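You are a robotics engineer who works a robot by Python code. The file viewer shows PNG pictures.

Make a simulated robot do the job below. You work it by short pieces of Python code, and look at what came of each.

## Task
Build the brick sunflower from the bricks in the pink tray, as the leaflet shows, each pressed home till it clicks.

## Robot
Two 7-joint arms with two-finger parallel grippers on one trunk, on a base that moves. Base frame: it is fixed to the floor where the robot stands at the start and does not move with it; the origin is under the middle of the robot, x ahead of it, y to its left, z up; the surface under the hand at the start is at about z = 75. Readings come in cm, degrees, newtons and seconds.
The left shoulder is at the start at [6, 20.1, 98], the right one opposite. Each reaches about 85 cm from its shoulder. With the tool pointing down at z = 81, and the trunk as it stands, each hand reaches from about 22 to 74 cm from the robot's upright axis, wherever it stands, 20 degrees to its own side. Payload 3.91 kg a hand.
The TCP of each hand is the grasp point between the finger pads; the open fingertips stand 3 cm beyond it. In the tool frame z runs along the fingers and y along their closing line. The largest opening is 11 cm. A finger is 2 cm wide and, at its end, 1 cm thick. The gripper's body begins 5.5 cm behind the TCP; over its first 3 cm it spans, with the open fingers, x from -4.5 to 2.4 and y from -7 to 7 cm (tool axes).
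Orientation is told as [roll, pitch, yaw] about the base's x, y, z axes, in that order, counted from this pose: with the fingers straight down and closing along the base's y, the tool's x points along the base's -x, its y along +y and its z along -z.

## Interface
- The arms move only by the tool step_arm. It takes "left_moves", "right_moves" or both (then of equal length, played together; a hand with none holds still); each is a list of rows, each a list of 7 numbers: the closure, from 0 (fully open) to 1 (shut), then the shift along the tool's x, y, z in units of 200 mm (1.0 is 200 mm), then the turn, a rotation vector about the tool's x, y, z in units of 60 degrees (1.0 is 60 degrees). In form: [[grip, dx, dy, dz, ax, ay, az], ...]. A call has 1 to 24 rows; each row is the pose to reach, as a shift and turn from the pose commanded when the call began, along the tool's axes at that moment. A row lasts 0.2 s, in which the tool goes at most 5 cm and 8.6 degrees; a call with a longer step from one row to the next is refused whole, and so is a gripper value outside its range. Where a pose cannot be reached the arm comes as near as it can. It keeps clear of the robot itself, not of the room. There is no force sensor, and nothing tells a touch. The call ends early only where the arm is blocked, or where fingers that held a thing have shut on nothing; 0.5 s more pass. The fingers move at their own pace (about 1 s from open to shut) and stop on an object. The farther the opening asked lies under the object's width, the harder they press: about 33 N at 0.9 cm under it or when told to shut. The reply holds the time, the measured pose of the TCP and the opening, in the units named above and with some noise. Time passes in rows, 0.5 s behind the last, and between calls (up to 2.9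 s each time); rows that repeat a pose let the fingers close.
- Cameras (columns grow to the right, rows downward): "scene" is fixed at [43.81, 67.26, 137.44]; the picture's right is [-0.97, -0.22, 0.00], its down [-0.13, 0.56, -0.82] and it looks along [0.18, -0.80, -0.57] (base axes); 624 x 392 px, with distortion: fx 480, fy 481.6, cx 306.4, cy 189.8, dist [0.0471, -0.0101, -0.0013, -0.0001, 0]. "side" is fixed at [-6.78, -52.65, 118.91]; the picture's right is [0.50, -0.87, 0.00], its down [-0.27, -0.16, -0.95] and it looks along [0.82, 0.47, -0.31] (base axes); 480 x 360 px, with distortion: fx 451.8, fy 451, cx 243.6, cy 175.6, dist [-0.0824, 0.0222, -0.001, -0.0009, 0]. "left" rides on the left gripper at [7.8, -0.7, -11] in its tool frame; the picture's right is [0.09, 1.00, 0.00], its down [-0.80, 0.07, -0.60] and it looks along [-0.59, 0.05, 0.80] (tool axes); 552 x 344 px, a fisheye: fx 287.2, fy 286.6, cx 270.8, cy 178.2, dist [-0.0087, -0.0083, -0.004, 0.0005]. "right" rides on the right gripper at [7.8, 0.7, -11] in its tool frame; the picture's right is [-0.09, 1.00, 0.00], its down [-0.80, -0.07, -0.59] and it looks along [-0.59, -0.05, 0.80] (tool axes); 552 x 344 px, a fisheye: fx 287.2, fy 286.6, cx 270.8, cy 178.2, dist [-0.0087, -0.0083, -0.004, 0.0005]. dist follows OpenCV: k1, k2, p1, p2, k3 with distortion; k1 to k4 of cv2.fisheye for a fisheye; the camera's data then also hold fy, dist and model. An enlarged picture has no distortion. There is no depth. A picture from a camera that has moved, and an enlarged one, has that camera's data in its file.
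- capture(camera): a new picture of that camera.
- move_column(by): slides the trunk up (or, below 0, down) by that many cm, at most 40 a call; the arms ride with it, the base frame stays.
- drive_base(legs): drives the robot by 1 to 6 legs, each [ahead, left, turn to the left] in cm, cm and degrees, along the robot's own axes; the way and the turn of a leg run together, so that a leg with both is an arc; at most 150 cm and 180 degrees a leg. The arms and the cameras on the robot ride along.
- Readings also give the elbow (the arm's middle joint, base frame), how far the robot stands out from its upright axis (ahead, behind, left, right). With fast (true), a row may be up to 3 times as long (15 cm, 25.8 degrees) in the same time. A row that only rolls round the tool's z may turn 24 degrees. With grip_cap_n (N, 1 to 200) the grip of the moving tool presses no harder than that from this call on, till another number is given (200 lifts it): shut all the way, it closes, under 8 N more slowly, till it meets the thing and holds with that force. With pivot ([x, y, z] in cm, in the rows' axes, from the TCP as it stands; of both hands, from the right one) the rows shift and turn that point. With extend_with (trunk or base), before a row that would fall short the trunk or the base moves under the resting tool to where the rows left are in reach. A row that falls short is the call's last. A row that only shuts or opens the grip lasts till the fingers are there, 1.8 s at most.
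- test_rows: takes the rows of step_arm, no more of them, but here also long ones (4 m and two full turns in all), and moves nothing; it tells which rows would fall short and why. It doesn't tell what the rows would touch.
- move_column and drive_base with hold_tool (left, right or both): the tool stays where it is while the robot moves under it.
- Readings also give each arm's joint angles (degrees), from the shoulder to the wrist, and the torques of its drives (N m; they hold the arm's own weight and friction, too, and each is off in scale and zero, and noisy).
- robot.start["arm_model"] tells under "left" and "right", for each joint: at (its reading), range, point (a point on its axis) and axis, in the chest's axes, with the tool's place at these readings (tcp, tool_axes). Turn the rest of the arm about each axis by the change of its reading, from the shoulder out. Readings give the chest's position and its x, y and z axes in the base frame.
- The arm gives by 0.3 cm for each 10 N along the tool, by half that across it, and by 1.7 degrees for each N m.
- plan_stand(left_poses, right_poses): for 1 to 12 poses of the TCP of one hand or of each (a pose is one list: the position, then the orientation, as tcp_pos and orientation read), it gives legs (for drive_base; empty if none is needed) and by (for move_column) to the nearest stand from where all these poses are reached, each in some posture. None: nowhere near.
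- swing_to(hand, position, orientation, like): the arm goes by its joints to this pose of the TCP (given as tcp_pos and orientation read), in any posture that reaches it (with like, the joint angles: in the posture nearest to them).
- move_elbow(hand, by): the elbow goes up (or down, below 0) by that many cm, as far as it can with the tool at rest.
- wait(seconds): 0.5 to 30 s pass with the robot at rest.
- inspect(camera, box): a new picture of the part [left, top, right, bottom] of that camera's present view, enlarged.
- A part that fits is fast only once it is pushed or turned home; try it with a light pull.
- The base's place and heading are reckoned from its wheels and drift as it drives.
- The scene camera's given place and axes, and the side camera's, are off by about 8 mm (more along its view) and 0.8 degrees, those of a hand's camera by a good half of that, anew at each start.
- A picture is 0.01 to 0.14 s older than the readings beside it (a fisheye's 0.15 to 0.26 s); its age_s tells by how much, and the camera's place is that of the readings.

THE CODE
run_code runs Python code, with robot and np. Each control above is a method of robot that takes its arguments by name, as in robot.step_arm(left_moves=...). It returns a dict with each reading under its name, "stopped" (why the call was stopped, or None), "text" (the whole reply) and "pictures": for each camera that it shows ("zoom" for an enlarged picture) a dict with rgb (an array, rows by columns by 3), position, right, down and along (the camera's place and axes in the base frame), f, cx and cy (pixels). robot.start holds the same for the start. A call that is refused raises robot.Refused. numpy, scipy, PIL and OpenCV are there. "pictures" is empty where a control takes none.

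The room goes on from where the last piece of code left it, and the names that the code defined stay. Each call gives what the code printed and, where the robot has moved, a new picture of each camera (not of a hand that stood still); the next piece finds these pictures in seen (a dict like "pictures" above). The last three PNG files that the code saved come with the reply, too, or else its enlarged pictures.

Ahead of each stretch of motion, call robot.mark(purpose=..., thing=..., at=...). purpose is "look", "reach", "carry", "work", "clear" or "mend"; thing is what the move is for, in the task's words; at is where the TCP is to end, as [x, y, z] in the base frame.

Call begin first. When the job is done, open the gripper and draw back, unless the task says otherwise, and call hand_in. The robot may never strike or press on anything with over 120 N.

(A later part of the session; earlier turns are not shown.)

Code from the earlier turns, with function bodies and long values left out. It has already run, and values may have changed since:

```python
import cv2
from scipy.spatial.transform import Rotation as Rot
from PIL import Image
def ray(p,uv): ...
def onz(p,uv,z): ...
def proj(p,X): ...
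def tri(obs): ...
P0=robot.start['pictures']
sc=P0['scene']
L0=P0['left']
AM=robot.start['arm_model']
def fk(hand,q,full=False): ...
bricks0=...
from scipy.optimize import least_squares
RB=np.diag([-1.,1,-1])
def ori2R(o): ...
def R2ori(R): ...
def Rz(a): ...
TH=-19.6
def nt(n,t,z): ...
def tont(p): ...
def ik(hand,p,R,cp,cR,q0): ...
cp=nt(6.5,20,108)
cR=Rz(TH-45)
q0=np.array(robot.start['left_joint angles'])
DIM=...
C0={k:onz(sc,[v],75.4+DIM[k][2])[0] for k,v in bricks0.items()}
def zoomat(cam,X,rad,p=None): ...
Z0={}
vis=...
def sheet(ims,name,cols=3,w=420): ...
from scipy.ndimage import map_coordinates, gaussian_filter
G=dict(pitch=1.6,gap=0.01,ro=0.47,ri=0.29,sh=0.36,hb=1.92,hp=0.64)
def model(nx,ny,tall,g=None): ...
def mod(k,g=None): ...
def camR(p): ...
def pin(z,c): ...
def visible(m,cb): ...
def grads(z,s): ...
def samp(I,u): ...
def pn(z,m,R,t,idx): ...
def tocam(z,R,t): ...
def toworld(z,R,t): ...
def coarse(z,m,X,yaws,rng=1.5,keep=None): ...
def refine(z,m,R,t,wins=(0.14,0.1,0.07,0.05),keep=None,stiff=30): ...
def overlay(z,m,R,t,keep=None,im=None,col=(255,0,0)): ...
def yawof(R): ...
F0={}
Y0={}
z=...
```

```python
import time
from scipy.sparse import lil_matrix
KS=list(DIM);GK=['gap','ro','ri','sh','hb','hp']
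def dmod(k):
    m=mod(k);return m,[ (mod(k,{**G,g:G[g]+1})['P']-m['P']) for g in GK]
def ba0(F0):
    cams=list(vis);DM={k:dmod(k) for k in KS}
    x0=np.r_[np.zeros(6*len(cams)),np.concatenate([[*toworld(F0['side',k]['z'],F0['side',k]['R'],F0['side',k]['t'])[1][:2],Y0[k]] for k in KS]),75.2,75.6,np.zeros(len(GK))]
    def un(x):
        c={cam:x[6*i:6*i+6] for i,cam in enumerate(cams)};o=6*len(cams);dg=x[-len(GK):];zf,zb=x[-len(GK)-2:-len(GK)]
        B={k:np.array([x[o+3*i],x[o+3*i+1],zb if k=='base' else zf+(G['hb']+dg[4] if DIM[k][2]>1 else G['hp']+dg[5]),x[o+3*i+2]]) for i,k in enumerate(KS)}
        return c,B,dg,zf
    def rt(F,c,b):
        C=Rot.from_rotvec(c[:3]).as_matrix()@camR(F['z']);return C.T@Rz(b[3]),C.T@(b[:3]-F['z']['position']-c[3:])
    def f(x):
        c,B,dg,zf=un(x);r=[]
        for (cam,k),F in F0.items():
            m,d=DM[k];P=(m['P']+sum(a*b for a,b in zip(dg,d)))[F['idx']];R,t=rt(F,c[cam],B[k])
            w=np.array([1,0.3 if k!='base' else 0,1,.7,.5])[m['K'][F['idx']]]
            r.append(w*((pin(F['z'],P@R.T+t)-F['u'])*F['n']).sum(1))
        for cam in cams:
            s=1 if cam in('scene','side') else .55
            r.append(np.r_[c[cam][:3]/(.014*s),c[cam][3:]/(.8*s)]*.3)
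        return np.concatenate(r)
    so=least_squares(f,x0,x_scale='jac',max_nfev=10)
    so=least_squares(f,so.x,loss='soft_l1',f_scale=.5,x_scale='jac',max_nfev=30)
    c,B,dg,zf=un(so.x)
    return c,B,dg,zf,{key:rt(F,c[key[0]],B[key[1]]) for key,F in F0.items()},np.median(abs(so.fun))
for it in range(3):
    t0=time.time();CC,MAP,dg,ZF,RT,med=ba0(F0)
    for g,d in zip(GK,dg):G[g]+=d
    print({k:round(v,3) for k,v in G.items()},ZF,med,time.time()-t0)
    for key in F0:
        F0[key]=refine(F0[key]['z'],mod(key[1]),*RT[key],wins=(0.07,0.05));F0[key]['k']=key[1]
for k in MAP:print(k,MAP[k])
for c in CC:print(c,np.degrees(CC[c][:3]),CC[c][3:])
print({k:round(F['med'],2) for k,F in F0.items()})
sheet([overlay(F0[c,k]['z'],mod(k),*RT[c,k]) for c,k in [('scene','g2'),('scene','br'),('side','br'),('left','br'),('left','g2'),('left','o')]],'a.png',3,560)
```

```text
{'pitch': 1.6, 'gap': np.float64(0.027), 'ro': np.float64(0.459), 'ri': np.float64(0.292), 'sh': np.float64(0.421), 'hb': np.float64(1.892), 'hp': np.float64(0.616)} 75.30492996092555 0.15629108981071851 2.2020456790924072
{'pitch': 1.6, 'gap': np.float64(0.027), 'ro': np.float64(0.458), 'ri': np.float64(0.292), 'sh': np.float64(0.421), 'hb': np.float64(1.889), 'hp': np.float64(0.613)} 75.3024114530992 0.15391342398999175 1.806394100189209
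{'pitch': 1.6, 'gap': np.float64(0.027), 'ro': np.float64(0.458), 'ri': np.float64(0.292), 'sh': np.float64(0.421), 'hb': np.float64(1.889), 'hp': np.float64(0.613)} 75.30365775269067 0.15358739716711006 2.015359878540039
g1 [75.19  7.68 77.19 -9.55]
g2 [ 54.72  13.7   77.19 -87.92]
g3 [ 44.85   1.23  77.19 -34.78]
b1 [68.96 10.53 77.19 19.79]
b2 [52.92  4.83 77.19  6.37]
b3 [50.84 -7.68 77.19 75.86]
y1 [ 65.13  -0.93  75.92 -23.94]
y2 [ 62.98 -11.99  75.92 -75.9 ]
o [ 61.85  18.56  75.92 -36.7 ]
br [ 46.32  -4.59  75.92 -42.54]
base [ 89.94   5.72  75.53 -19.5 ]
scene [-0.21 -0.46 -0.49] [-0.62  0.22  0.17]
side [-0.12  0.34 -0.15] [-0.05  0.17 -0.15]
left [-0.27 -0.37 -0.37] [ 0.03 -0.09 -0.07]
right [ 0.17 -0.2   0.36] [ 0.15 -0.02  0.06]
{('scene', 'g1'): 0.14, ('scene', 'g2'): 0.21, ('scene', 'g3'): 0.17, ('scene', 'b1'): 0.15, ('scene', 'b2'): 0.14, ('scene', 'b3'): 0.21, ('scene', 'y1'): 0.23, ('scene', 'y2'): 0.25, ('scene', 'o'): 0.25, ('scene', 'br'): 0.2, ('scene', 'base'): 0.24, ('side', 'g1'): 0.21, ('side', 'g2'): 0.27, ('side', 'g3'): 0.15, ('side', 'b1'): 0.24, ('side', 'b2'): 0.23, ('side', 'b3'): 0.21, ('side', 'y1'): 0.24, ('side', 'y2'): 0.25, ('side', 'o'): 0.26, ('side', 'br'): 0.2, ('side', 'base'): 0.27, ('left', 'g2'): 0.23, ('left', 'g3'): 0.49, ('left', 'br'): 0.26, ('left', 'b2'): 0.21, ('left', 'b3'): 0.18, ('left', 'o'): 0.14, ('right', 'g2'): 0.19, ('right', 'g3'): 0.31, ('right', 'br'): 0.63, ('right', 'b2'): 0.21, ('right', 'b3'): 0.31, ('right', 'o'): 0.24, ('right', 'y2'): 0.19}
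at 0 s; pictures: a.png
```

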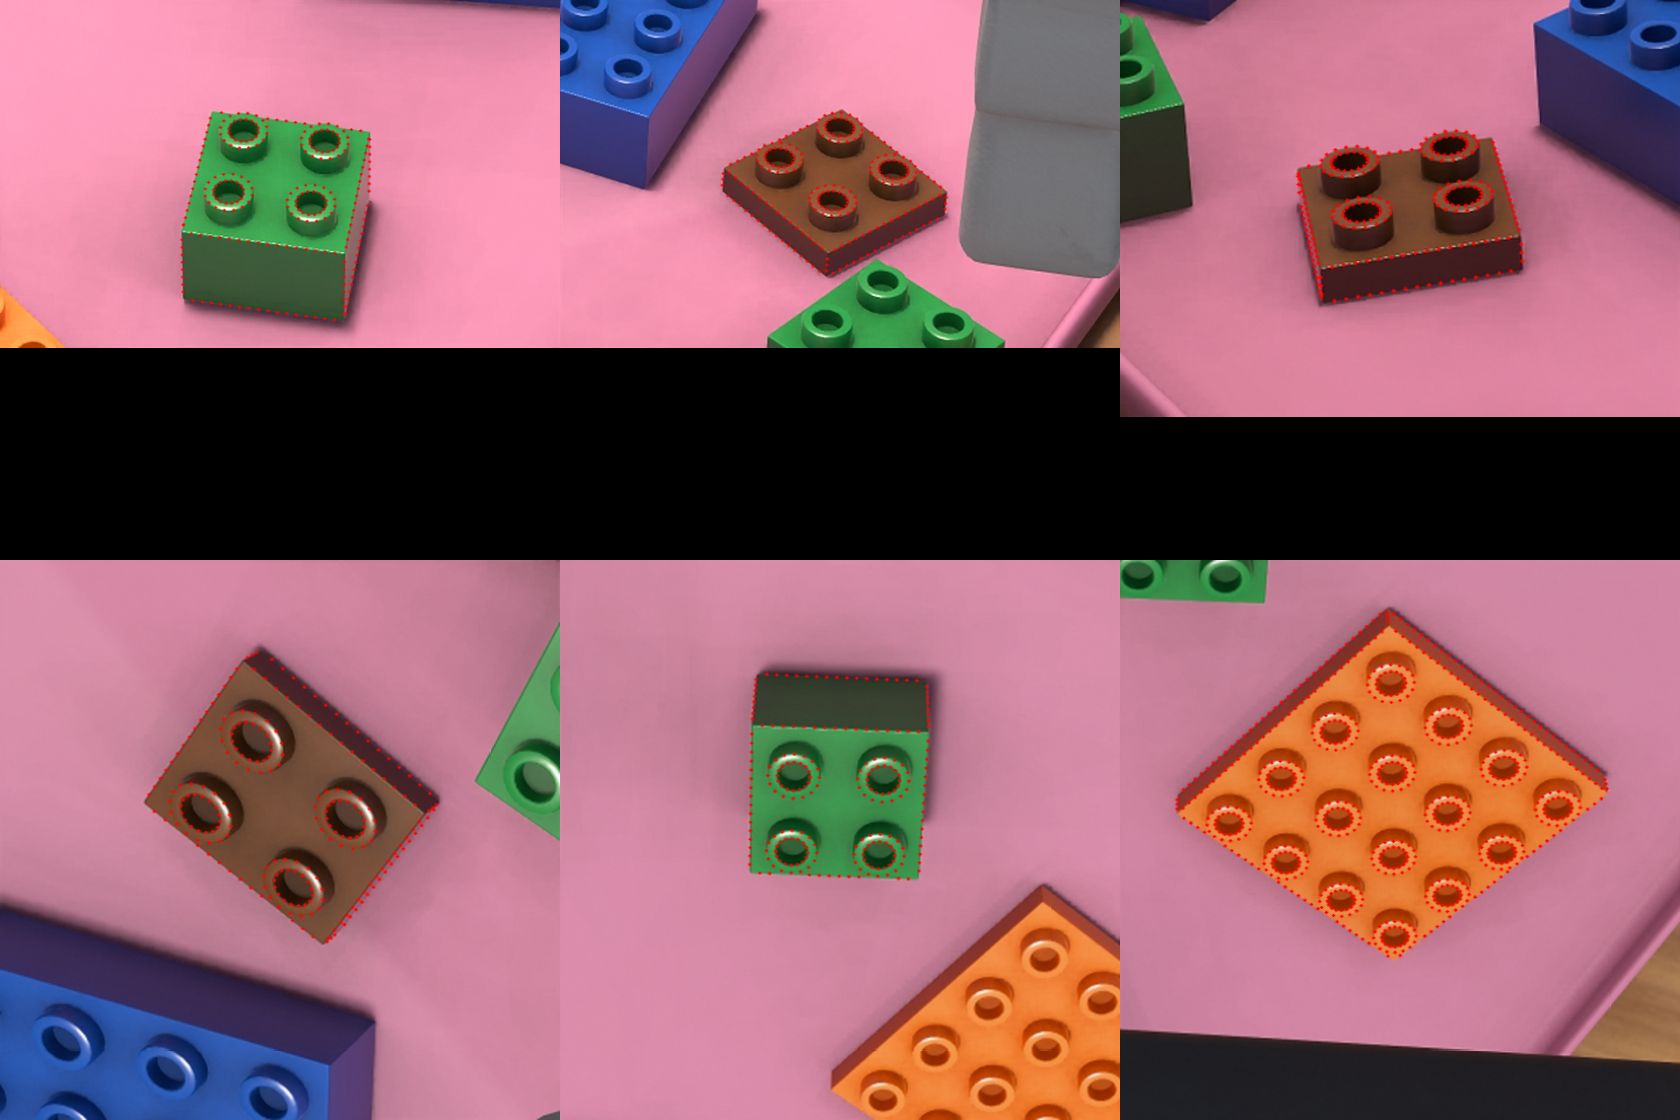

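```python
TL,TR,BL,BR=[np.array(v,float) for v in ([87.6,-5.6,101.2],[71.6,-44.2,101.2],[101.2,-11.3,75.2],[85.4,-50,75.2])]
print(tont(np.array([TL,TR,BL,BR])))
NL=np.cross(TL-BL,BR-BL);NL/=np.linalg.norm(NL);print(NL)
Rt0=ori2R(robot.start['left_orientation']);pt0=np.array(robot.start['left_tcp_pos'])
RC0=Rt0.T@camR(L0);TC0=Rt0.T@(L0['position']-pt0);print(RC0.tolist(),TC0)
def vcam(p,R):
    C=R@RC0;return {**{k:L0[k] for k in('f','fy','cx','cy','dist','model')},'position':p+R@TC0,'right':C[:,0],'down':C[:,1],'along':C[:,2]}
MASK=np.ones((344,552),np.uint8)
cv2.fillPoly(MASK,[np.array([(38,344),(50,290),(64,245),(80,198),(96,196),(125,146),(142,142),(155,119),(177,118),(178,152),(150,209),(270,221),(385,224),(363,170),(368,133),(388,134),(402,161),(416,164),(443,221),(458,224),(472,265),(490,344)],np.int32)],0)
def free(c,X):
    u=proj(c,X);ok=(u[:,0]>1)&(u[:,0]<550)&(u[:,1]>1)&(u[:,1]<342)&((np.array(X).reshape(-1,3)-c['position'])@c['along']>0)
    ui=np.clip(u.astype(int),0,[551,343]);return ok&(MASK[ui[:,1],ui[:,0]]>0)
LP=np.array([BL+a*(BR-BL)+b*(TL-BL) for a in np.linspace(0.02,.98,9) for b in np.linspace(0.03,.97,6)])
rs=np.random.RandomState(1);out=[];sh=cp+cR@np.array([5.83,20.14,0]);Rs=ori2R([0,0,TH-45])
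for i in range(40000):
    w=nt(rs.uniform(75,89),rs.uniform(5,45),rs.uniform(112,136))
    if np.linalg.norm(w-sh)>62.5: continue
    yaw=rs.uniform(-200,-90);tilt=rs.uniform(0,50);az=rs.uniform(-70,40)+TH
    R=Rot.from_rotvec(np.radians(tilt)*(Rz(az)@[0,-1,0])).as_matrix()@ori2R([0,0,yaw]);p=w+20.5*R[:,2]
    if p[2]<104: continue
    c=vcam(p,R)
    d=c['position']-LP;D=np.linalg.norm(d,axis=1);res=(1720*(d@NL)/D**2).min()
    if res<9: continue
    fr=free(c,LP).mean()
    if fr<1: continue
    out.append((res,np.degrees(Rot.from_matrix(R@Rs.T).magnitude()),yaw,tilt,az-TH,p,R))
out.sort(key=lambda o:-o[0]+0.03*o[1])
for o in out[:12]: print(np.array(o[:5]),tont(o[5]),tont(vcam(o[5],o[6])['position']),ik('left',o[5],o[6],cp,cR,np.array([50,50,0,40,0,50,-100.]))[0])
```

```text
[[ 84.4   24.11 101.2 ]
 [ 82.28 -17.62 101.2 ]
 [ 99.13  23.3   75.2 ]
 [ 97.22 -18.46  75.2 ]]
[ 0.81 -0.33  0.49]
[[0.08638069100060287, -0.8005171099774117, -0.5930520490274613], [0.9962622023769817, 0.06939768412418897, 0.05143525593564372], [-1.8363664939114648e-05, -0.595278353437794, 0.8035195589350419]] [  7.83  -0.85 -10.92]
at 0 s; pictures: none, as the robot has not moved
```

```python
rs=np.random.RandomState(1);out=[]
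for i in range(120000):
    w=nt(rs.uniform(72,89),rs.uniform(0,50),rs.uniform(108,140))
    if not 58<np.linalg.norm(w-sh)<62.8: continue
    yaw=rs.uniform(-220,-60);tilt=rs.uniform(0,55);az=rs.uniform(-180,180)+TH
    R=Rot.from_rotvec(np.radians(tilt)*(Rz(az)@[0,-1,0])).as_matrix()@ori2R([0,0,yaw]);p=w+20.5*R[:,2]
    if p[2]<104: continue
    c=vcam(p,R)
    d=c['position']-LP;D=np.linalg.norm(d,axis=1);res=(1720*(d@NL)/D**2).min()
    if res<6: continue
    fr=free(c,LP).mean()
    if fr<.8: continue
    out.append((res,np.degrees(Rot.from_matrix(R@Rs.T).magnitude()),yaw,tilt,az-TH,fr,p,R))
for thr in (.8,.92,.99):
  oo=sorted([o for o in out if o[5]>=thr],key=lambda o:-o[0]+0.01*o[1]);print(thr,len(oo))
  for o in oo[:6]: print(np.array(o[:6]),tont(o[6]),tont(vcam(o[6],o[7])['position']),ik('left',o[6],o[7],cp,cR,np.array([50,50,0,40,0,50,-100.]))[0])
```

```text
0.8 480
[  11.62  146.56 -209.12   38.44  -76.45    0.81] [ 87.72   3.71 104.01] [ 93.87  10.33 113.98] [  34.59   55.98   29.79   30.95  -11.17   67.05 -172.  ]
[  10.96  145.93 -209.5    27.38  -50.36    0.89] [ 88.5    5.81 106.97] [ 92.77   9.64 119.15] [  24.83   50.4    10.52   32.05  -14.39   66.69 -168.11]
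[  10.53  150.12 -214.31   18.49    9.96    0.94] [ 86.25   6.55 105.71] [ 90.25   4.72 118.43] [  13.21   53.32   -3.68   30.93  -28.22   76.12 -164.45]
[  10.45  147.7  -211.81   19.63  -39.65    0.98] [ 85.78   4.09 105.2 ] [ 90.49   5.84 117.69] [  19.3    50.6     6.53   35.57  -20.62   69.34 -163.85]
[  10.32  140.58 -202.09   43.02  -67.81    0.83] [ 87.97   4.11 110.07] [ 92.76  12.13 119.76] [  33.07   47.74   23.     36.85   -3.33   60.85 -166.72]
[  10.32  141.65 -203.6    40.63  -65.09    0.85] [ 88.23   4.86 107.65] [ 92.79  12.28 117.91] [  33.95   47.99   22.75   39.79   -6.1    57.98 -168.1 ]
0.92 214
[  10.53  150.12 -214.31   18.49    9.96    0.94] [ 86.25   6.55 105.71] [ 90.25   4.72 118.43] [  13.21   53.32   -3.68   30.93  -28.22   76.12 -164.45]
[  10.45  147.7  -211.81   19.63  -39.65    0.98] [ 85.78   4.09 105.2 ] [ 90.49   5.84 117.69] [  19.3    50.6     6.53   35.57  -20.62   69.34 -163.85]
[  10.25  141.26 -205.24   19.94  -37.63    0.94] [ 87.06   7.33 105.61] [ 91.69   9.91 117.99] [  22.17   49.33    6.15   35.35  -19.36   69.49 -160.78]
[  10.03  133.36 -197.15   20.64  -20.95    0.94] [ 87.49   6.99 106.65] [ 91.27   9.71 119.28] [  18.21   49.68    1.2    34.17  -22.12   69.44 -150.7 ]
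[   9.31  144.52 -208.61   19.04  -40.87    0.98] [ 84.78   6.39 106.91] [ 89.69   8.56 119.26] [  21.34   45.77    8.32   40.64  -21.06   69.76 -161.09]
[   9.33  149.95 -211.98   45.24  -66.77    0.93] [ 88.06   8.08 108.96] [ 92.38  15.41 119.39] [  49.1    49.54   52.91   44.86  -26.25   58.17 -172.  ]
0.99 36
[   8.73  142.86 -206.93   18.88   11.17    1.  ] [ 84.73   9.78 109.86] [ 88.73   8.86 122.68] [  14.07   44.81   -1.54   38.63  -30.58   76.78 -157.36]
[   8.52  145.41 -209.7    15.04   -6.75    1.  ] [ 81.95   3.46 111.04] [ 86.73   3.29 123.63] [   9.57   47.79   -0.12   33.2   -26.41   81.77 -157.03]
[   7.79  142.27 -206.29   19.52  -53.24    1.  ] [ 84.5   14.45 109.86] [ 90.02  17.53 121.74] [  31.69   38.62   13.18   43.95  -16.14   73.77 -167.01]
[   7.52  118.28 -180.91   27.07  -17.89    1.  ] [ 84.32   3.78 117.51] [ 86.13   8.82 129.86] [   8.47   42.49   -2.38   33.39  -24.58   73.66 -130.01]
[   7.55  147.8  -212.03   16.97  -21.      1.  ] [ 80.68   4.4  114.85] [ 85.22   4.81 127.51] [  11.01   41.27    4.35   38.07  -26.63   80.78 -158.8 ]
[   7.44  141.97 -205.76   23.06  -61.17    1.  ] [ 83.87  15.34 115.78] [ 89.54  19.35 127.31] [  31.84   36.62   13.87   36.68  -11.42   81.94 -168.49]
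at 0 s; pictures: none, as the robot has not moved
```

```python
def show(r,h='left'):
    print(r['time_s'],r['stopped'],r[h+'_tcp_pos'],r[h+'_orientation'],r[h+'_finger_gap'],r[h+'_joint angles'],r[h+'_joint torques'])
robot.mark(purpose='reach',thing='bricks in the pink tray, baseplate and leaflet',at=(cp+cR@np.array([42.1,13.6,1])).round(1).tolist())
r=robot.move_column(by=10);show(r)
r=robot.drive_base(legs=[[2.4,22.5,-64.6]]);print(r['text']);last=r
```

```text
1.8 None [42.56, 13.52, 108.79] [0.0, 0.1, 0.0] 10.98 [-19.0, 18.9, 1.7, 98.3, -20.4, 71.3, 28.7] [-3.73, -8.75, 3.47, -6.53, 0.08, 0.16, 0.19]
time_s: 5.0
left_tcp_pos: [43.71, -15.84, 108.76]
left_orientation: [0.1, 0.1, -64.7]
left_finger_gap: 10.98
left_joint angles: [-19.1, 18.9, 1.7, 98.2, -20.4, 71.5, 28.7]
left_joint torques: [-3.45, -8.73, 2.97, -6.2, 0.08, 0.05, 0.18]
left_elbow: [45.37, 13.93, 139.34]
right_tcp_pos: [18.46, -30.23, 112.52]
right_orientation: [0.1, 0.1, -64.7]
right_finger_gap: 10.97
right_joint angles: [-18.9, 19.2, -0.3, 89.5, -19.2, 78.6, 23.6]
right_joint torques: [-4.99, -9.29, 1.91, -5.73, -0.06, 0.1, 0.07]
right_elbow: [-4.83, -10.02, 139.12]
trunk travel left (down, up): [-52.4, 6.6]
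robot x, y, heading: [13.31, 17.15, -64.9]
stands out: [49.7, 28.7, 34.7, 34.7]
chest position: [13.39, 16.66, 108.0]
chest axes: [[0.4273, -0.9041, -0.0018], [0.9041, 0.4273, -0.0001], [0.0008, -0.0016, 1.0]]
at 5 s; pictures: scene, right, left, side
```

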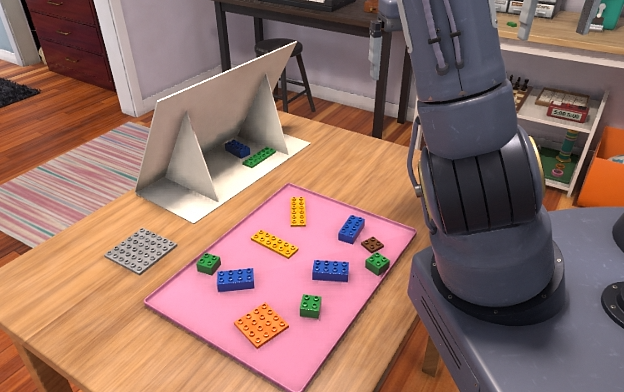

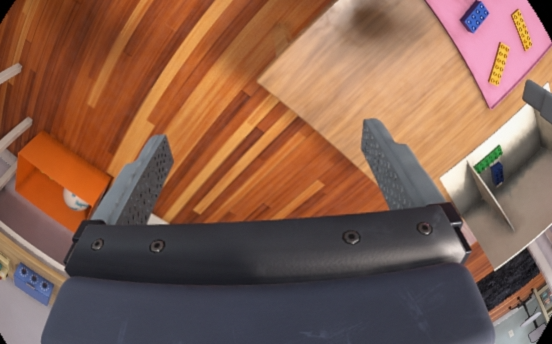

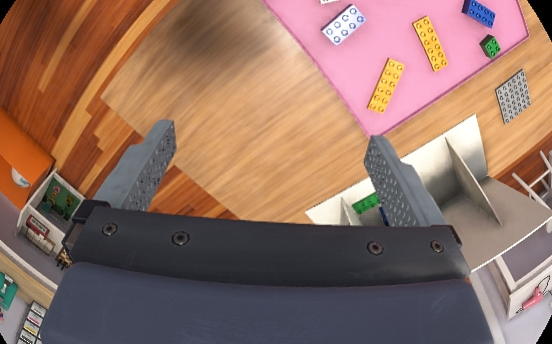

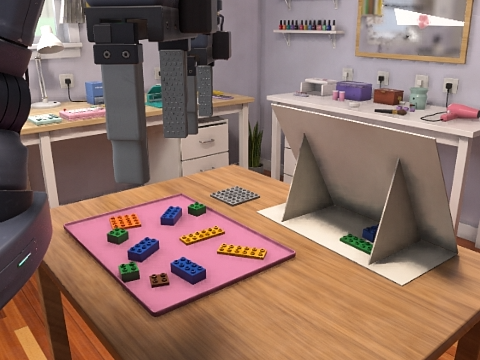

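```python
def T4(R,t): M=np.eye(4);M[:3,:3]=R;M[:3,3]=t;return M
def inv(M): return np.linalg.inv(M)
def x2T(x): return T4(Rot.from_rotvec(np.radians(x[:3])).as_matrix(),x[3:6])
def T2x(M): return np.r_[np.degrees(Rot.from_matrix(M[:3,:3]).as_rotvec()),M[:3,3]]
def camT(p): return T4(camR(p),p['position'])
def toolT(r,h='left'): return T4(ori2R(r[h+'_orientation']),r[h+'_tcp_pos'])
def ap(M,P): return np.array(P)@M[:3,:3].T+M[:3,3]
POSE={k:T4(Rz(v[3]),v[:3]) for k,v in MAP.items()}   # map frame
MOD={k:mod(k) for k in KS}
KW=np.array([1,.3,1,.7,.5])
def boxhit(o,P,Tb,k,pad=0.06):
    Ti=inv(Tb);o=ap(Ti,o);P=ap(Ti,P);d=P-o;d[abs(d)<1e-9]=1e-9
    lo=np.array([-DIM[k][0]*.8-pad,-DIM[k][1]*.8-pad,-DIM[k][2]-pad]);hi=np.array([DIM[k][0]*.8+pad,DIM[k][1]*.8+pad,pad])
    res=np.zeros(len(P),bool)
    for l,h in ((lo,hi),(lo+[.33,.33,0],hi+[-.33,-.33,.45])):
        a=(l-o)/d;b=(h-o)/d;t0=np.minimum(a,b).max(1);t1=np.maximum(a,b).min(1);res|=(t0<t1)&(t0<1)&(t1>0)
    return res
def keepmask(k,Tc,poses,mask=None,p=None):
    Pw=ap(poses[k],MOD[k]['P']);kp=np.ones(len(Pw),bool)
    if k=='base': kp&=(MOD[k]['K']!=1)
    for j,Tb in poses.items():
        if j!=k: kp&=~boxhit(Tc[:3,3],Pw,Tb,j)
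    if mask is not None:
        u=proj(p,ap(camT(p)@inv(Tc),Pw));ok=(u[:,0]>1)&(u[:,0]<550)&(u[:,1]>1)&(u[:,1]<342);ui=np.clip(u.astype(int),0,[551,343]);kp&=ok&(mask[ui[:,1],ui[:,0]]>0)
    return kp
def fitone(cam,p,k,Tc,poses,mask=None,rng=0.6,yaws=(0,),minfrac=.35):
    """Tc: guess of the camera in the map; returns a fit of brick k in the camera"""
    Tcb=inv(Tc)@poses[k]
    if Tcb[2,3]<0.62*np.linalg.norm(Tcb[:3,3]): return None
    kp=keepmask(k,Tc,poses,mask,p);m=MOD[k];v=visible(m,inv(Tcb)[:3,3])
    if (kp&v).sum()<minfrac*v.sum() or (kp&v).sum()<20: return None
    Tw=camT(p)@Tcb;z=zoomat(cam,Tw[:3,3],0.8*np.hypot(*DIM[k][:2])+.7+rng,p)
    u=pin(z,ap(Tcb,m['P']));H,W=z['rgb'].shape[:2];kp&=(u[:,0]>8)&(u[:,0]<W-8)&(u[:,1]>8)&(u[:,1]<H-8)
    if (kp&v).sum()<20: return None
    zc={**z,'position':Tc[:3,3],'right':Tc[:3,0],'down':Tc[:3,1],'along':Tc[:3,2]}
    b=coarse(zc,m,poses[k][:3,3],yawof(poses[k])+np.array(yaws),rng,kp)
    F=refine(z,m,b[2],b[3],keep=kp);F['k']=k;F['keep']=kp;F['T']=T4(F['R'],F['t']);return F
def fres(F,Tcb):
    m=MOD[F['k']];return KW[m['K'][F['idx']]]*((pin(F['z'],ap(Tcb,m['P'][F['idx']]))-F['u'])*F['n']).sum(1)
def camfit(Fs,Tc,poses):
    for it in range(2):
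        f=lambda x:np.concatenate([fres(F,inv(Tc@x2T(x))@poses[F['k']]) for F in Fs])
        so=least_squares(f,np.zeros(6));so=least_squares(f,so.x,loss='soft_l1',f_scale=.5);Tc=Tc@x2T(so.x)
        if it==0:
            for F in Fs:
                T=inv(Tc)@poses[F['k']];F.update(refine(F['z'],MOD[F['k']],T[:3,:3],T[:3,3],wins=(.07,.05),keep=F['keep']));F['T']=T4(F['R'],F['t'])
    return Tc,{F['k']:round(float(np.median(abs(fres(F,inv(Tc)@poses[F['k']])))),2) for F in Fs},so.jac.T@so.jac
def showfits(Fs,name='a.png',cols=3,w=460): sheet([overlay(F['z'],MOD[F['k']],F['R'],F['t'],F['keep']) for F in Fs],name,min(cols,len(Fs)),w)
FIX={c:T4(Rot.from_rotvec(CC[c][:3]).as_matrix()@camR(P0[c]),P0[c]['position']+CC[c][3:]) for c in CC}
E=inv(camT(L0))@FIX['left']   # told camera -> true camera
W=np.eye(4)                   # robot frame -> map
VIEWS=[]
def view(p,r,ks=None,mask=None,rng=0.6,store=True):
    Tc=W@camT(p)@E;mask=MASK if mask is None else mask
    Fs=[F for F in (fitone('left',p,k,Tc,POSE,mask,rng) for k in (ks or POSE)) if F is not None and F['med']<0.8]
    Tc2,rr,H=camfit(Fs,Tc,POSE);print('view',rr,'shift',T2x(inv(Tc)@Tc2))
    v=dict(Tc=Tc2,told=camT(p),tool=toolT(r),H=H,Fs=Fs,r=r,cmd=None if 'CMD' not in globals() else CMD.copy())
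    if store: VIEWS.append(v)
    return v
v=view(seen['left'],last,rng=1.5);showfits(v['Fs'])
print('W',T2x(v['Tc']@inv(v['told']@E)))
print((inv(toolT(last))@camT(seen['left']))[:3].round(4).tolist())
CMD=toolT(last);GRIP=0.0
def rows_for(Ts,gs):
    out=[]
    for T,g in zip(Ts,gs):
        x=T2x(inv(CMD)@T);out.append([float(np.clip(g,0,1)),*(x[3:]/20),*(x[:3]/60)])
    return [[float(a) for a in o] for o in out]
def lerpT(A,B,s): return T4(Rot.from_rotvec(s*Rot.from_matrix(B[:3,:3]@A[:3,:3].T).as_rotvec()).as_matrix()@A[:3,:3],A[:3,3]*(1-s)+B[:3,3]*s)
Rl=Rot.from_rotvec(np.radians(20)*(Rz(TH-20)@[0,-1,0])).as_matrix()@ori2R([0,0,-198]);TLOOK=T4(Rl,nt(85.5,8,109))
ss=np.cumsum([.5]+[1]*16+[.5]);ss/=ss[-1]
Ts=[lerpT(CMD,TLOOK,s) for s in ss]
print(robot.test_rows(left_moves=rows_for(Ts,[0]*len(Ts)))['text'],free(vcam(TLOOK[:3,3],Rl),LP).mean())
```

```text
view {'b3': 0.96, 'y1': 0.15, 'y2': 0.27, 'base': 0.22} shift [ 0.27 -0.18  0.44 -0.24  0.5   0.31]
W [ 0.29  0.03 -0.46  0.09  0.3   0.12]
[[0.0884, -0.8013, -0.5917, 7.9053], [0.9961, 0.0718, 0.0516, -0.5891], [0.0011, -0.5939, 0.8045, -10.8873]]
every row is in reach 0.9444444444444444
at 5 s; pictures: scene, side, a.png
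```

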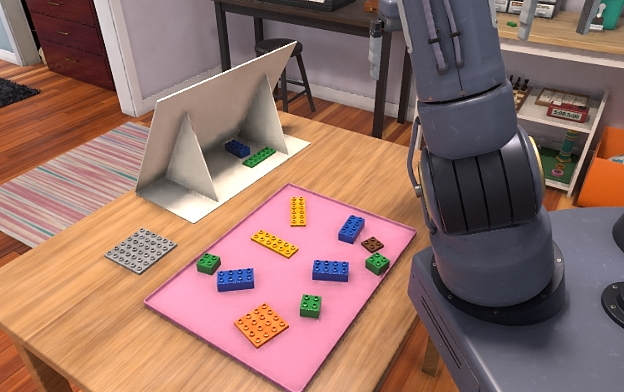

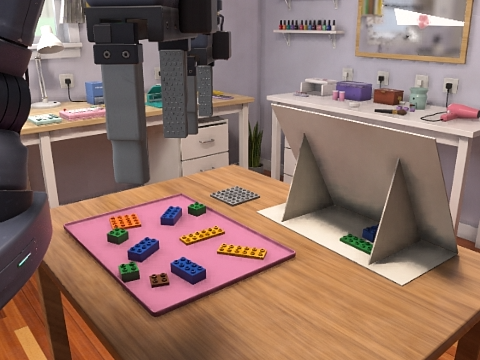

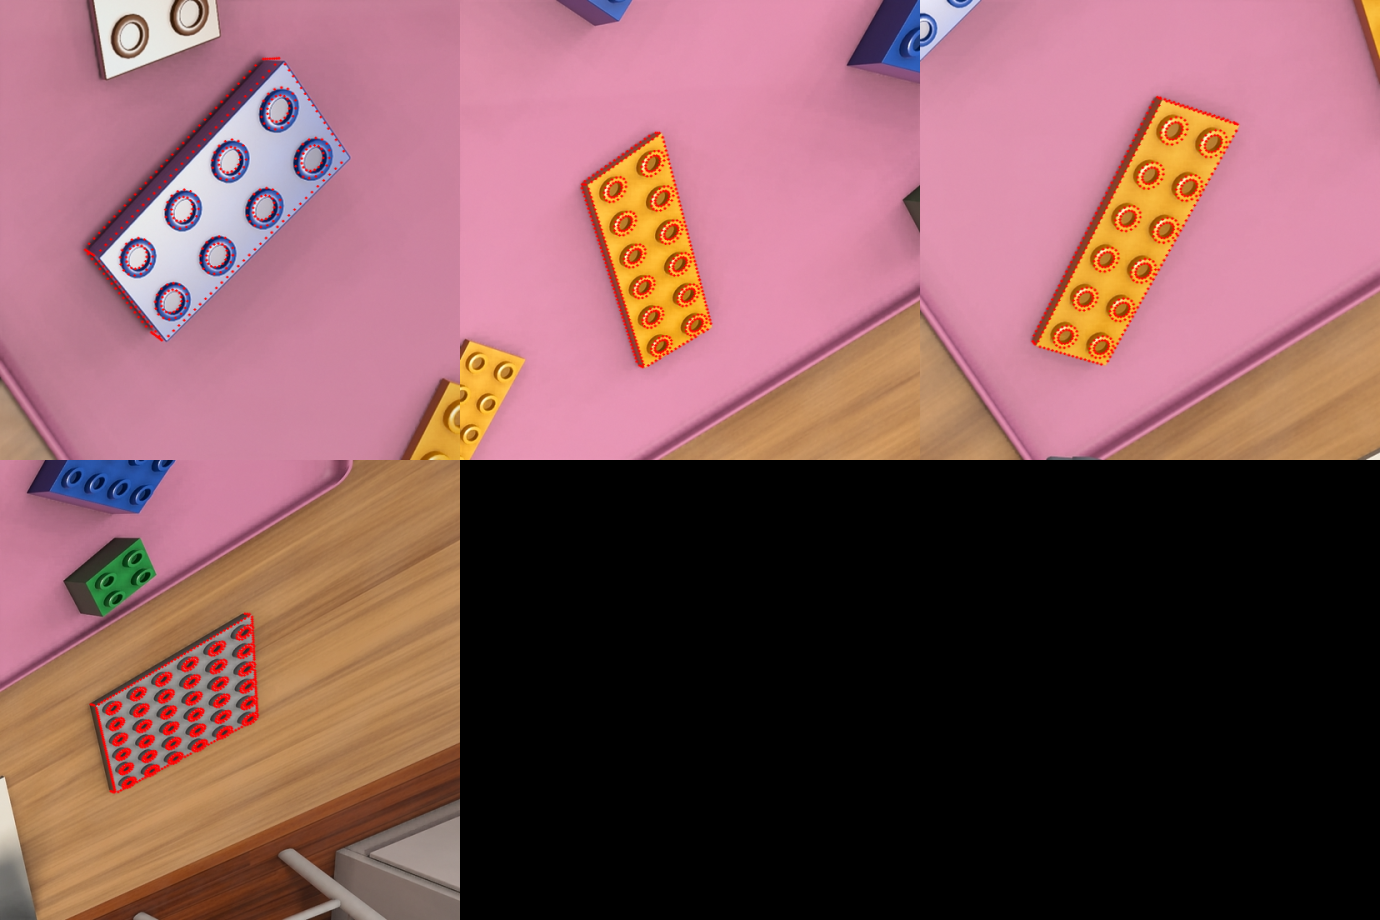

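```python
LOG=[]
def go(Ts,gs=None,**kw):
    global CMD,GRIP,last
    if gs is None: gs=GRIP
    if np.isscalar(gs): gs=[gs]*len(Ts)
    r=robot.step_arm(left_moves=rows_for(Ts,gs),**kw)
    CMD=Ts[-1].copy();GRIP=gs[-1];last=r;show(r);LOG.append((CMD.copy(),{k:v for k,v in r.items() if k!='pictures'},{c:{k:v for k,v in p.items() if k!='rgb'} for c,p in r['pictures'].items()}))
    print('  err',toolT(r)[:3,3]-CMD[:3,3],np.degrees(Rot.from_matrix(toolT(r)[:3,:3]@CMD[:3,:3].T).as_rotvec()),list(r['pictures']))
    if r['stopped']: print(r['text']); raise RuntimeError('stopped')
    return r
robot.mark(purpose='look',thing='leaflet',at=TLOOK[:3,3].round(1).tolist())
r=go(Ts,0.0);print(r['text'])
p=robot.capture(camera='left')['pictures']['left'];u=proj(p,[TL,TR,BL,BR]);print(u)
z=robot.inspect(camera='left',box=[max(0,int(u[:,0].min())),0,min(552,int(u[:,0].max())),200])
```

```text
9.9 None [83.36, -20.94, 109.07] [7.7, 18.4, 163.4] 10.98 [23.0, 42.8, 16.2, 43.6, -35.0, 70.9, -145.2] [-5.58, -17.85, 3.21, -6.32, -0.1, -0.3, 0.23]
  err [0.13 0.2  0.07] [-0.02  0.15  0.13] []
time_s: 9.9
left_tcp_pos: [83.36, -20.94, 109.07]
left_orientation: [7.7, 18.4, 163.4]
left_finger_gap: 10.98
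left_joint angles: [23.0, 42.8, 16.2, 43.6, -35.0, 70.9, -145.2]
left_joint torques: [-5.58, -17.85, 3.21, -6.32, -0.1, -0.3, 0.23]
left_elbow: [58.35, 8.05, 128.18]
right_tcp_pos: [18.71, -30.21, 112.56]
right_orientation: [0.1, 0.1, -64.7]
right_finger_gap: 10.97
right_joint angles: [-18.9, 19.1, -0.3, 89.5, -19.2, 78.6, 23.7]
right_joint torques: [-4.74, -8.89, 1.75, -5.74, -0.03, 0.03, -0.02]
right_elbow: [-4.44, -9.88, 139.38]
left joints allow a turn about the tool's z of: [30.0, -340.0]
trunk travel left (down, up): [-52.4, 6.6]
robot x, y, heading: [13.3, 17.15, -64.9]
stands out: [70.3, 28.7, 53.7, 34.7]
chest position: [13.48, 16.63, 107.95]
chest axes: [[0.428, -0.9038, -0.0022], [0.9038, 0.428, -0.0006], [0.0015, -0.0017, 1.0]]
[[ 58.29 150.05]
 [480.11 190.82]
 [152.47  25.96]
 [391.13  64.29]]
at 10 s; pictures: scene, left, side, 067_zoom.png
```

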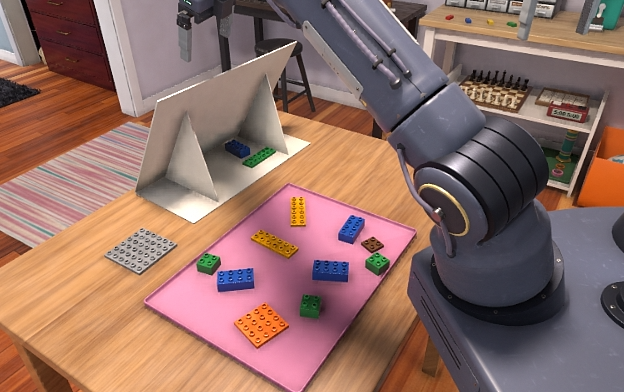

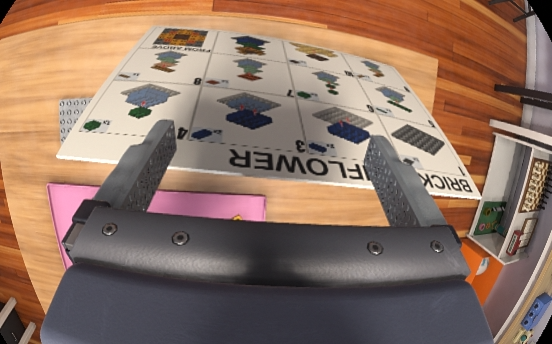

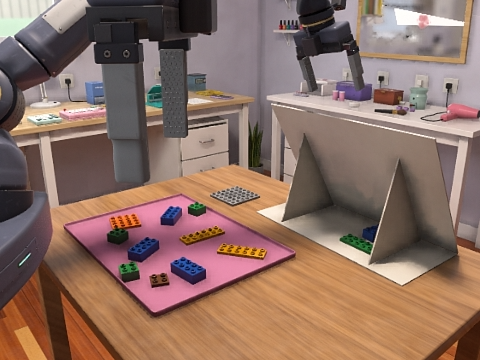

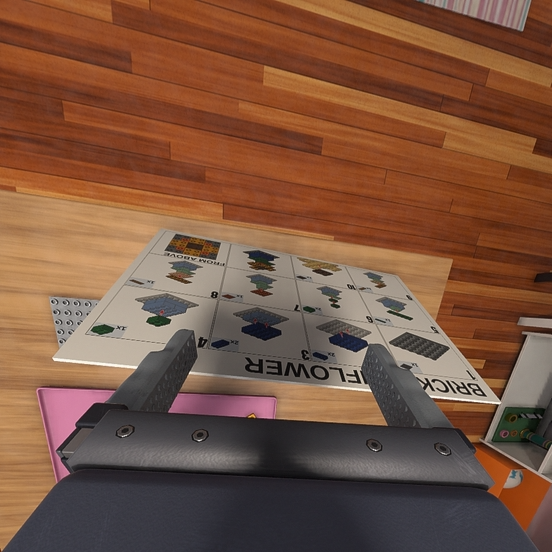

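```python
zl=z['pictures']['zoom'];PL=p
# sheet coords (cm): x right, y down as a reader sees it
cn=(np.array([(500,403),(52,359),(165,229),(399,259)],float)-[zl['cx'],zl['cy']])/zl['f']
Hs=cv2.getPerspectiveTransform(np.float32([(0,0),(42,0),(42,30),(0,30)]),np.float32(cn))
def panel(x0,y0,x1,y1,ppc=70,gain=True):
    c=cv2.perspectiveTransform(np.float32([[(x0,y0),(x1,y0),(x1,y1),(x0,y1)]]),Hs)[0]
    X=PL['position']+10*(c[:,:1]*PL['right']+c[:,1:]*PL['down']+PL['along']);u=proj(PL,X)
    zz=robot.inspect(camera='left',box=[int(u[:,0].min()),int(u[:,1].min()),int(u[:,0].max())+1,int(u[:,1].max())+1])['pictures']['zoom']
    K=np.array([[zz['f'],0,zz['cx']],[0,zz['f'],zz['cy']],[0,0,1]]);A=np.array([[1/ppc,0,x0],[0,1/ppc,y0],[0,0,1]])
    im=cv2.warpPerspective(zz['rgb'],K@Hs@A,(int((x1-x0)*ppc),int((y1-y0)*ppc)),flags=cv2.INTER_CUBIC|cv2.WARP_INVERSE_MAP)
    if gain: im=np.clip(im*(235/np.percentile(im.reshape(-1,3),85,axis=0)),0,255).astype(np.uint8)
    return im
xs=np.linspace(.7,41.3,5);ys=np.linspace(3.4,29.3,4)
PAN=[panel(xs[i]-.2,ys[j]-.3,xs[i+1]+.2,ys[j+1]+.3) for j in range(3) for i in range(4)]
for j in range(3): sheet(PAN[4*j:4*j+4],f'leaf{j}.png',2,730)
```

```text
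at 10 s; pictures: leaf0.png, leaf1.png, leaf2.png
```

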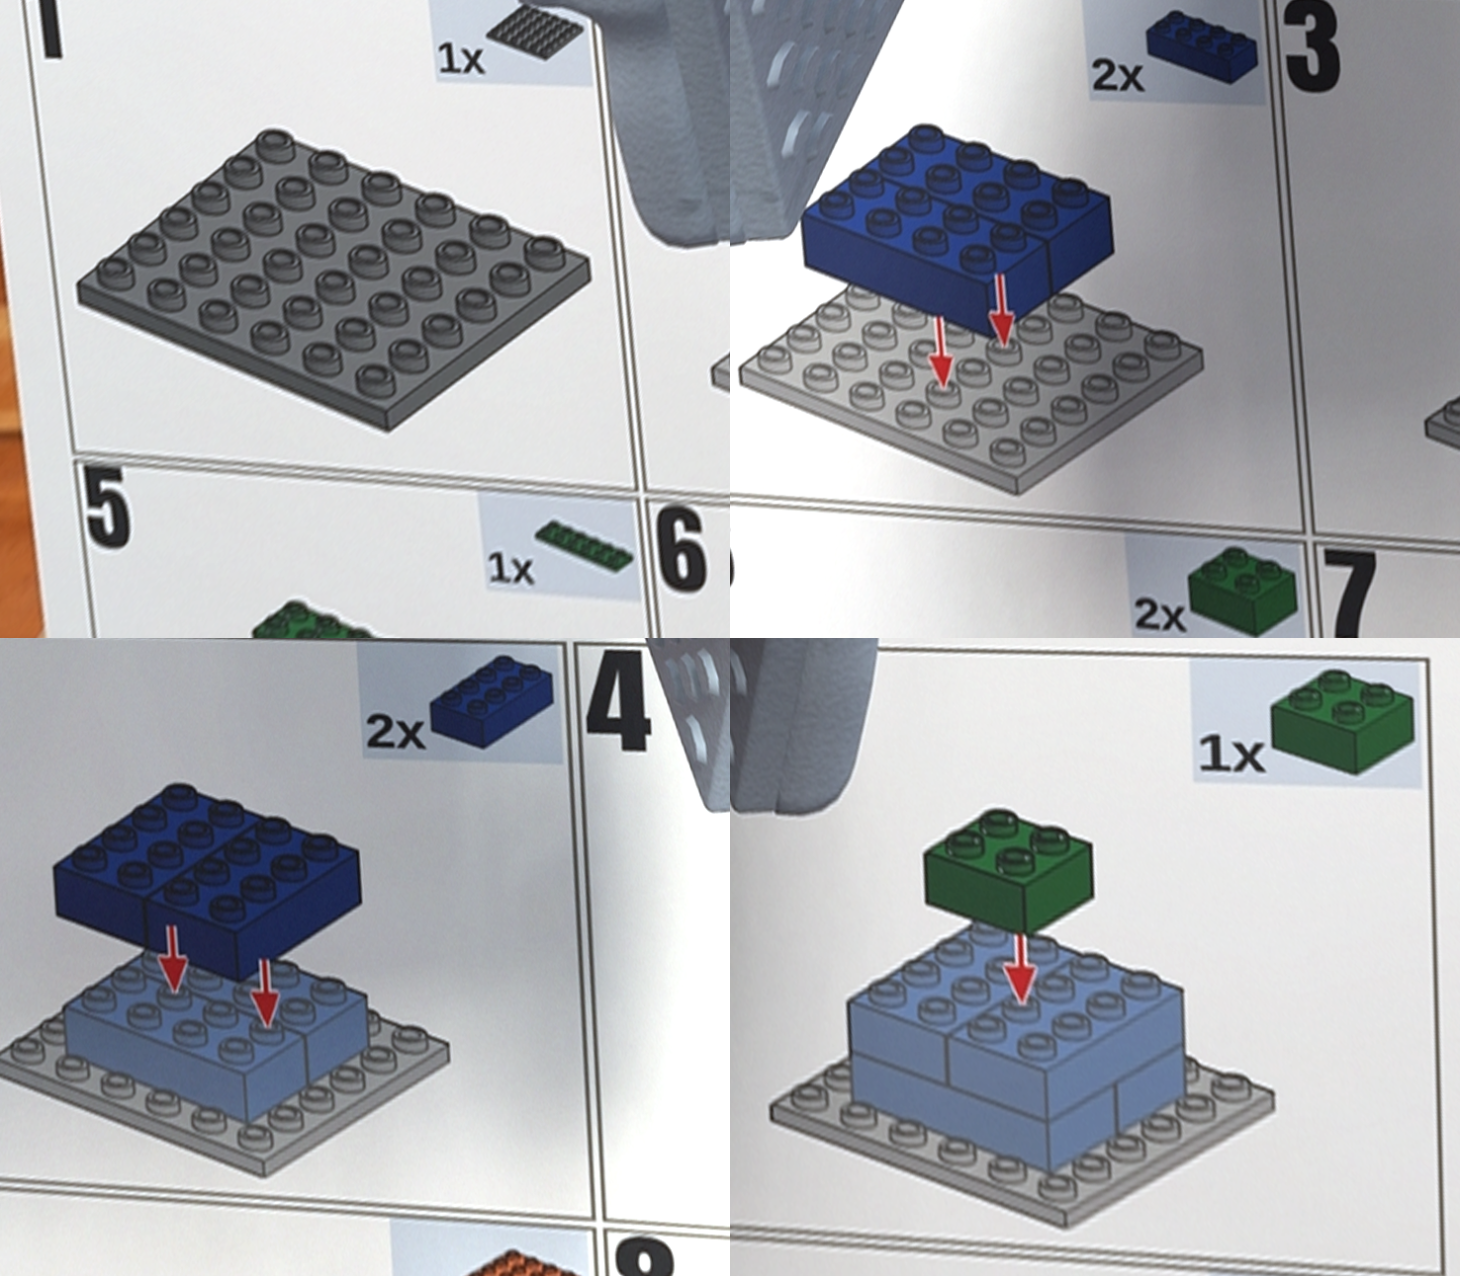

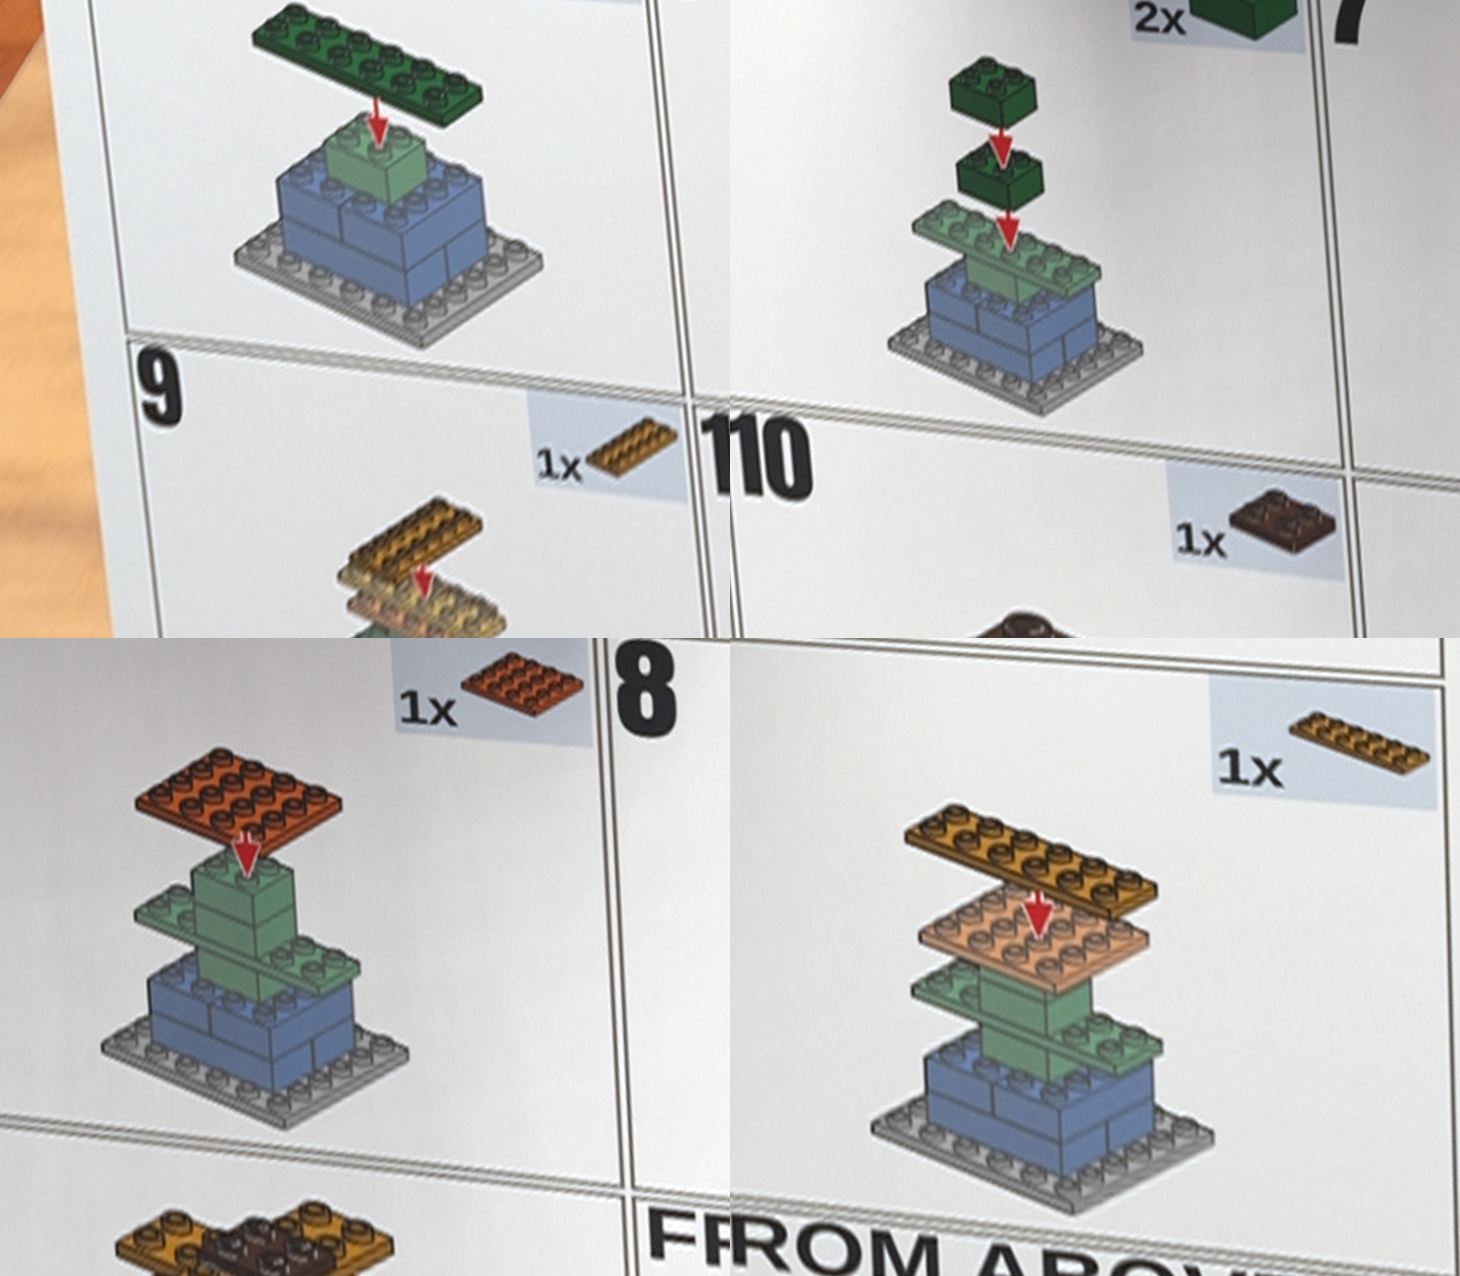

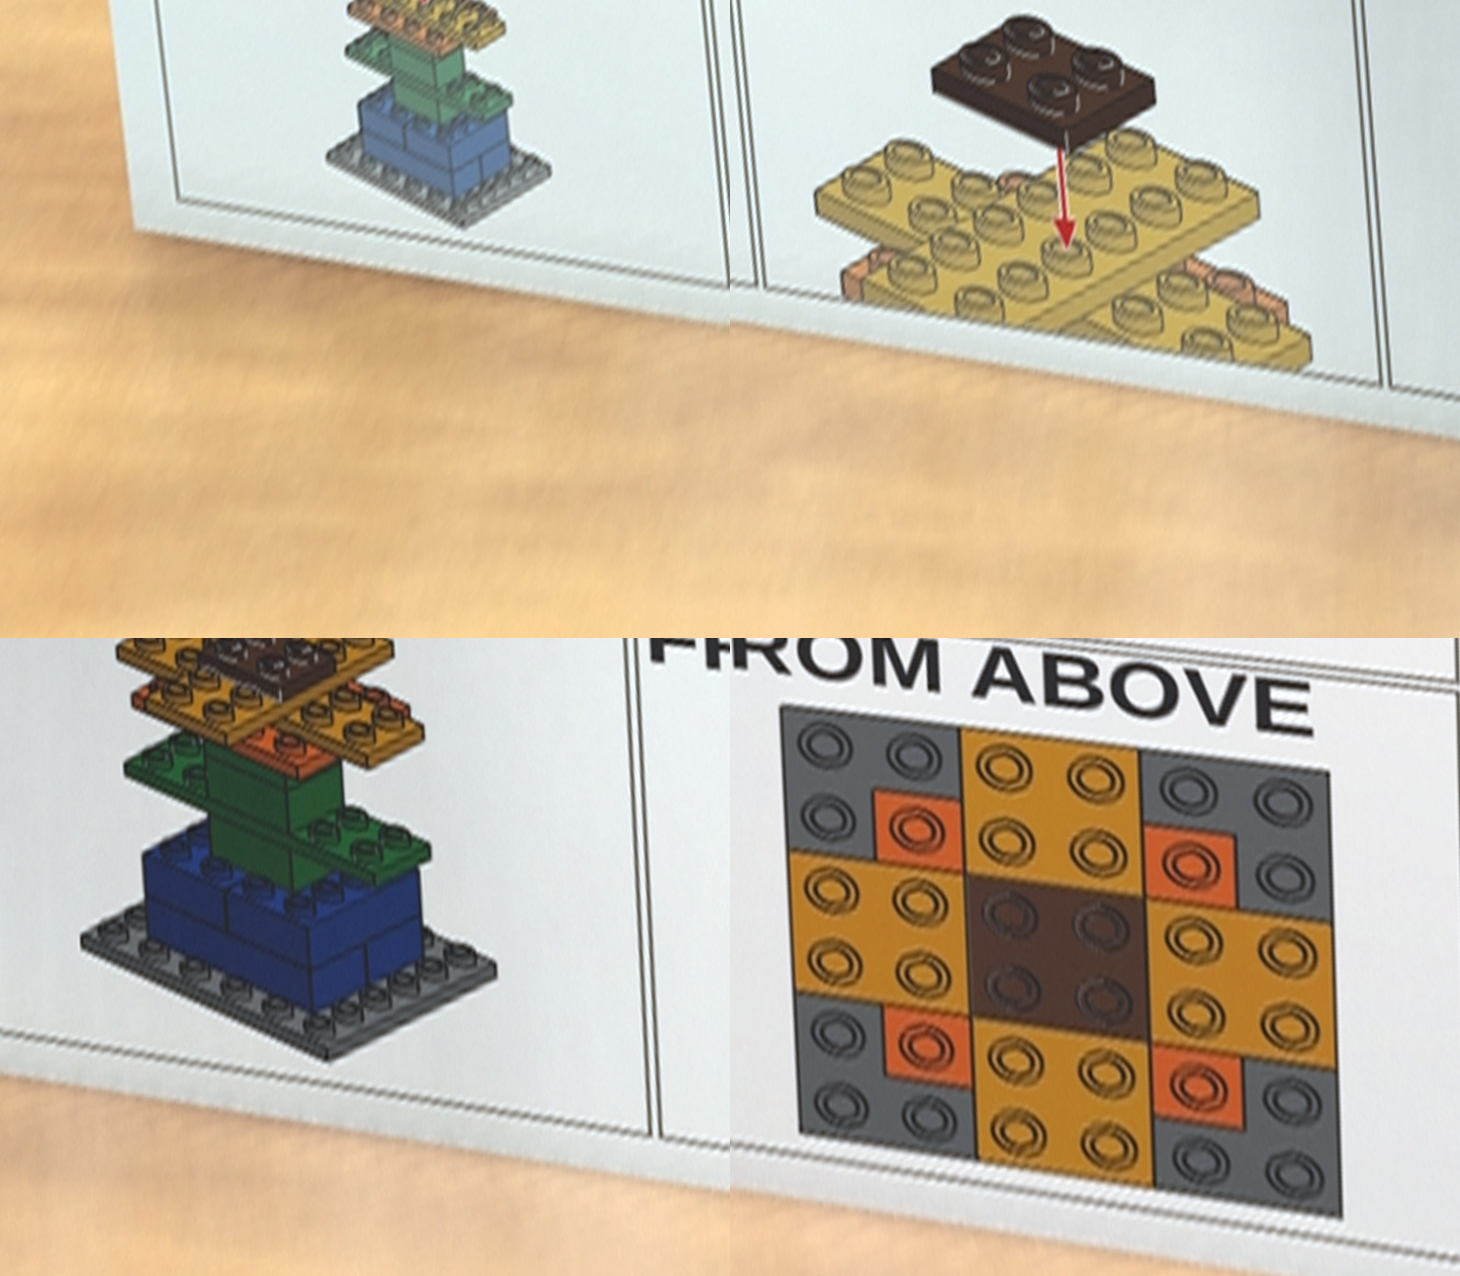

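```python
DIM['b4']=(4,2,1.92);DIM['gp']=(6,2,.64)
for k in('b4','gp'):MOD[k]=mod(k)
def fixcam(z,cam):
    T=FIX[cam];return {**z,'position':T[:3,3],'right':T[:3,0],'down':T[:3,1],'along':T[:3,2]}
scC=fixcam(sc,'scene');sdC=fixcam(P0['side'],'side')
Fs=[]
for k,uv,zt in(('b4',(237,146),77.2),('gp',(259,156),75.9)):
    X=onz(scC,[uv],zt)[0];Xt=ap(camT(sc)@inv(FIX['scene']),X)
    z=zoomat('scene',Xt,.8*np.hypot(*DIM[k][:2])+.5,sc);zc=fixcam(z,'scene')
    b=coarse(zc,MOD[k],X,np.arange(-90,90,3.),1.0);F=refine(z,MOD[k],b[2],b[3]);F['k']=k;F['keep']=None;Fs.append(F)
    T=FIX['scene']@T4(F['R'],F['t']);print(k,T2x(T),F['med'])
    for zt2 in (zt-.1,zt):
        so=least_squares(lambda x:fres(F,inv(FIX['scene'])@T4(Rz(x[2]),[x[0],x[1],zt2])),[*T[:2,3],yawof(T)],loss='soft_l1',f_scale=.5);print(zt2,so.x,tont([*so.x[:2],zt2]))
    POSE[k]=T4(Rz(so.x[2]),[*so.x[:2],zt])
showfits(Fs,'a.png',2,624)
zs=robot.inspect(camera='scene',box=[150,70,310,215])['pictures']['zoom'];zd=robot.inspect(camera='side',box=[255,95,465,292])['pictures']['zoom']
Image.fromarray(zs['rgb']).resize((1248,776),Image.BICUBIC).save('b.png');Image.fromarray(zd['rgb']).resize((1440,1074),Image.BICUBIC).save('c.png')
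```

```text
b4 [  0.05   0.   -32.14  84.15 -34.13  76.98] 0.3600291805719335
77.10000000000001 [ 84.07 -33.93 -32.21] [90.58 -3.76 77.1 ]
77.2 [ 84.01 -33.76 -32.24] [90.46 -3.63 77.2 ]
gp [ -0.03  -0.02  67.22  77.74 -32.33  75.73] 0.22565630323878394
75.80000000000001 [ 77.7  -32.23  67.24] [84.01 -4.29 75.8 ]
75.9 [ 77.65 -32.07  67.26] [83.91 -4.16 75.9 ]
at 10 s; pictures: a.png, b.png, c.png
```

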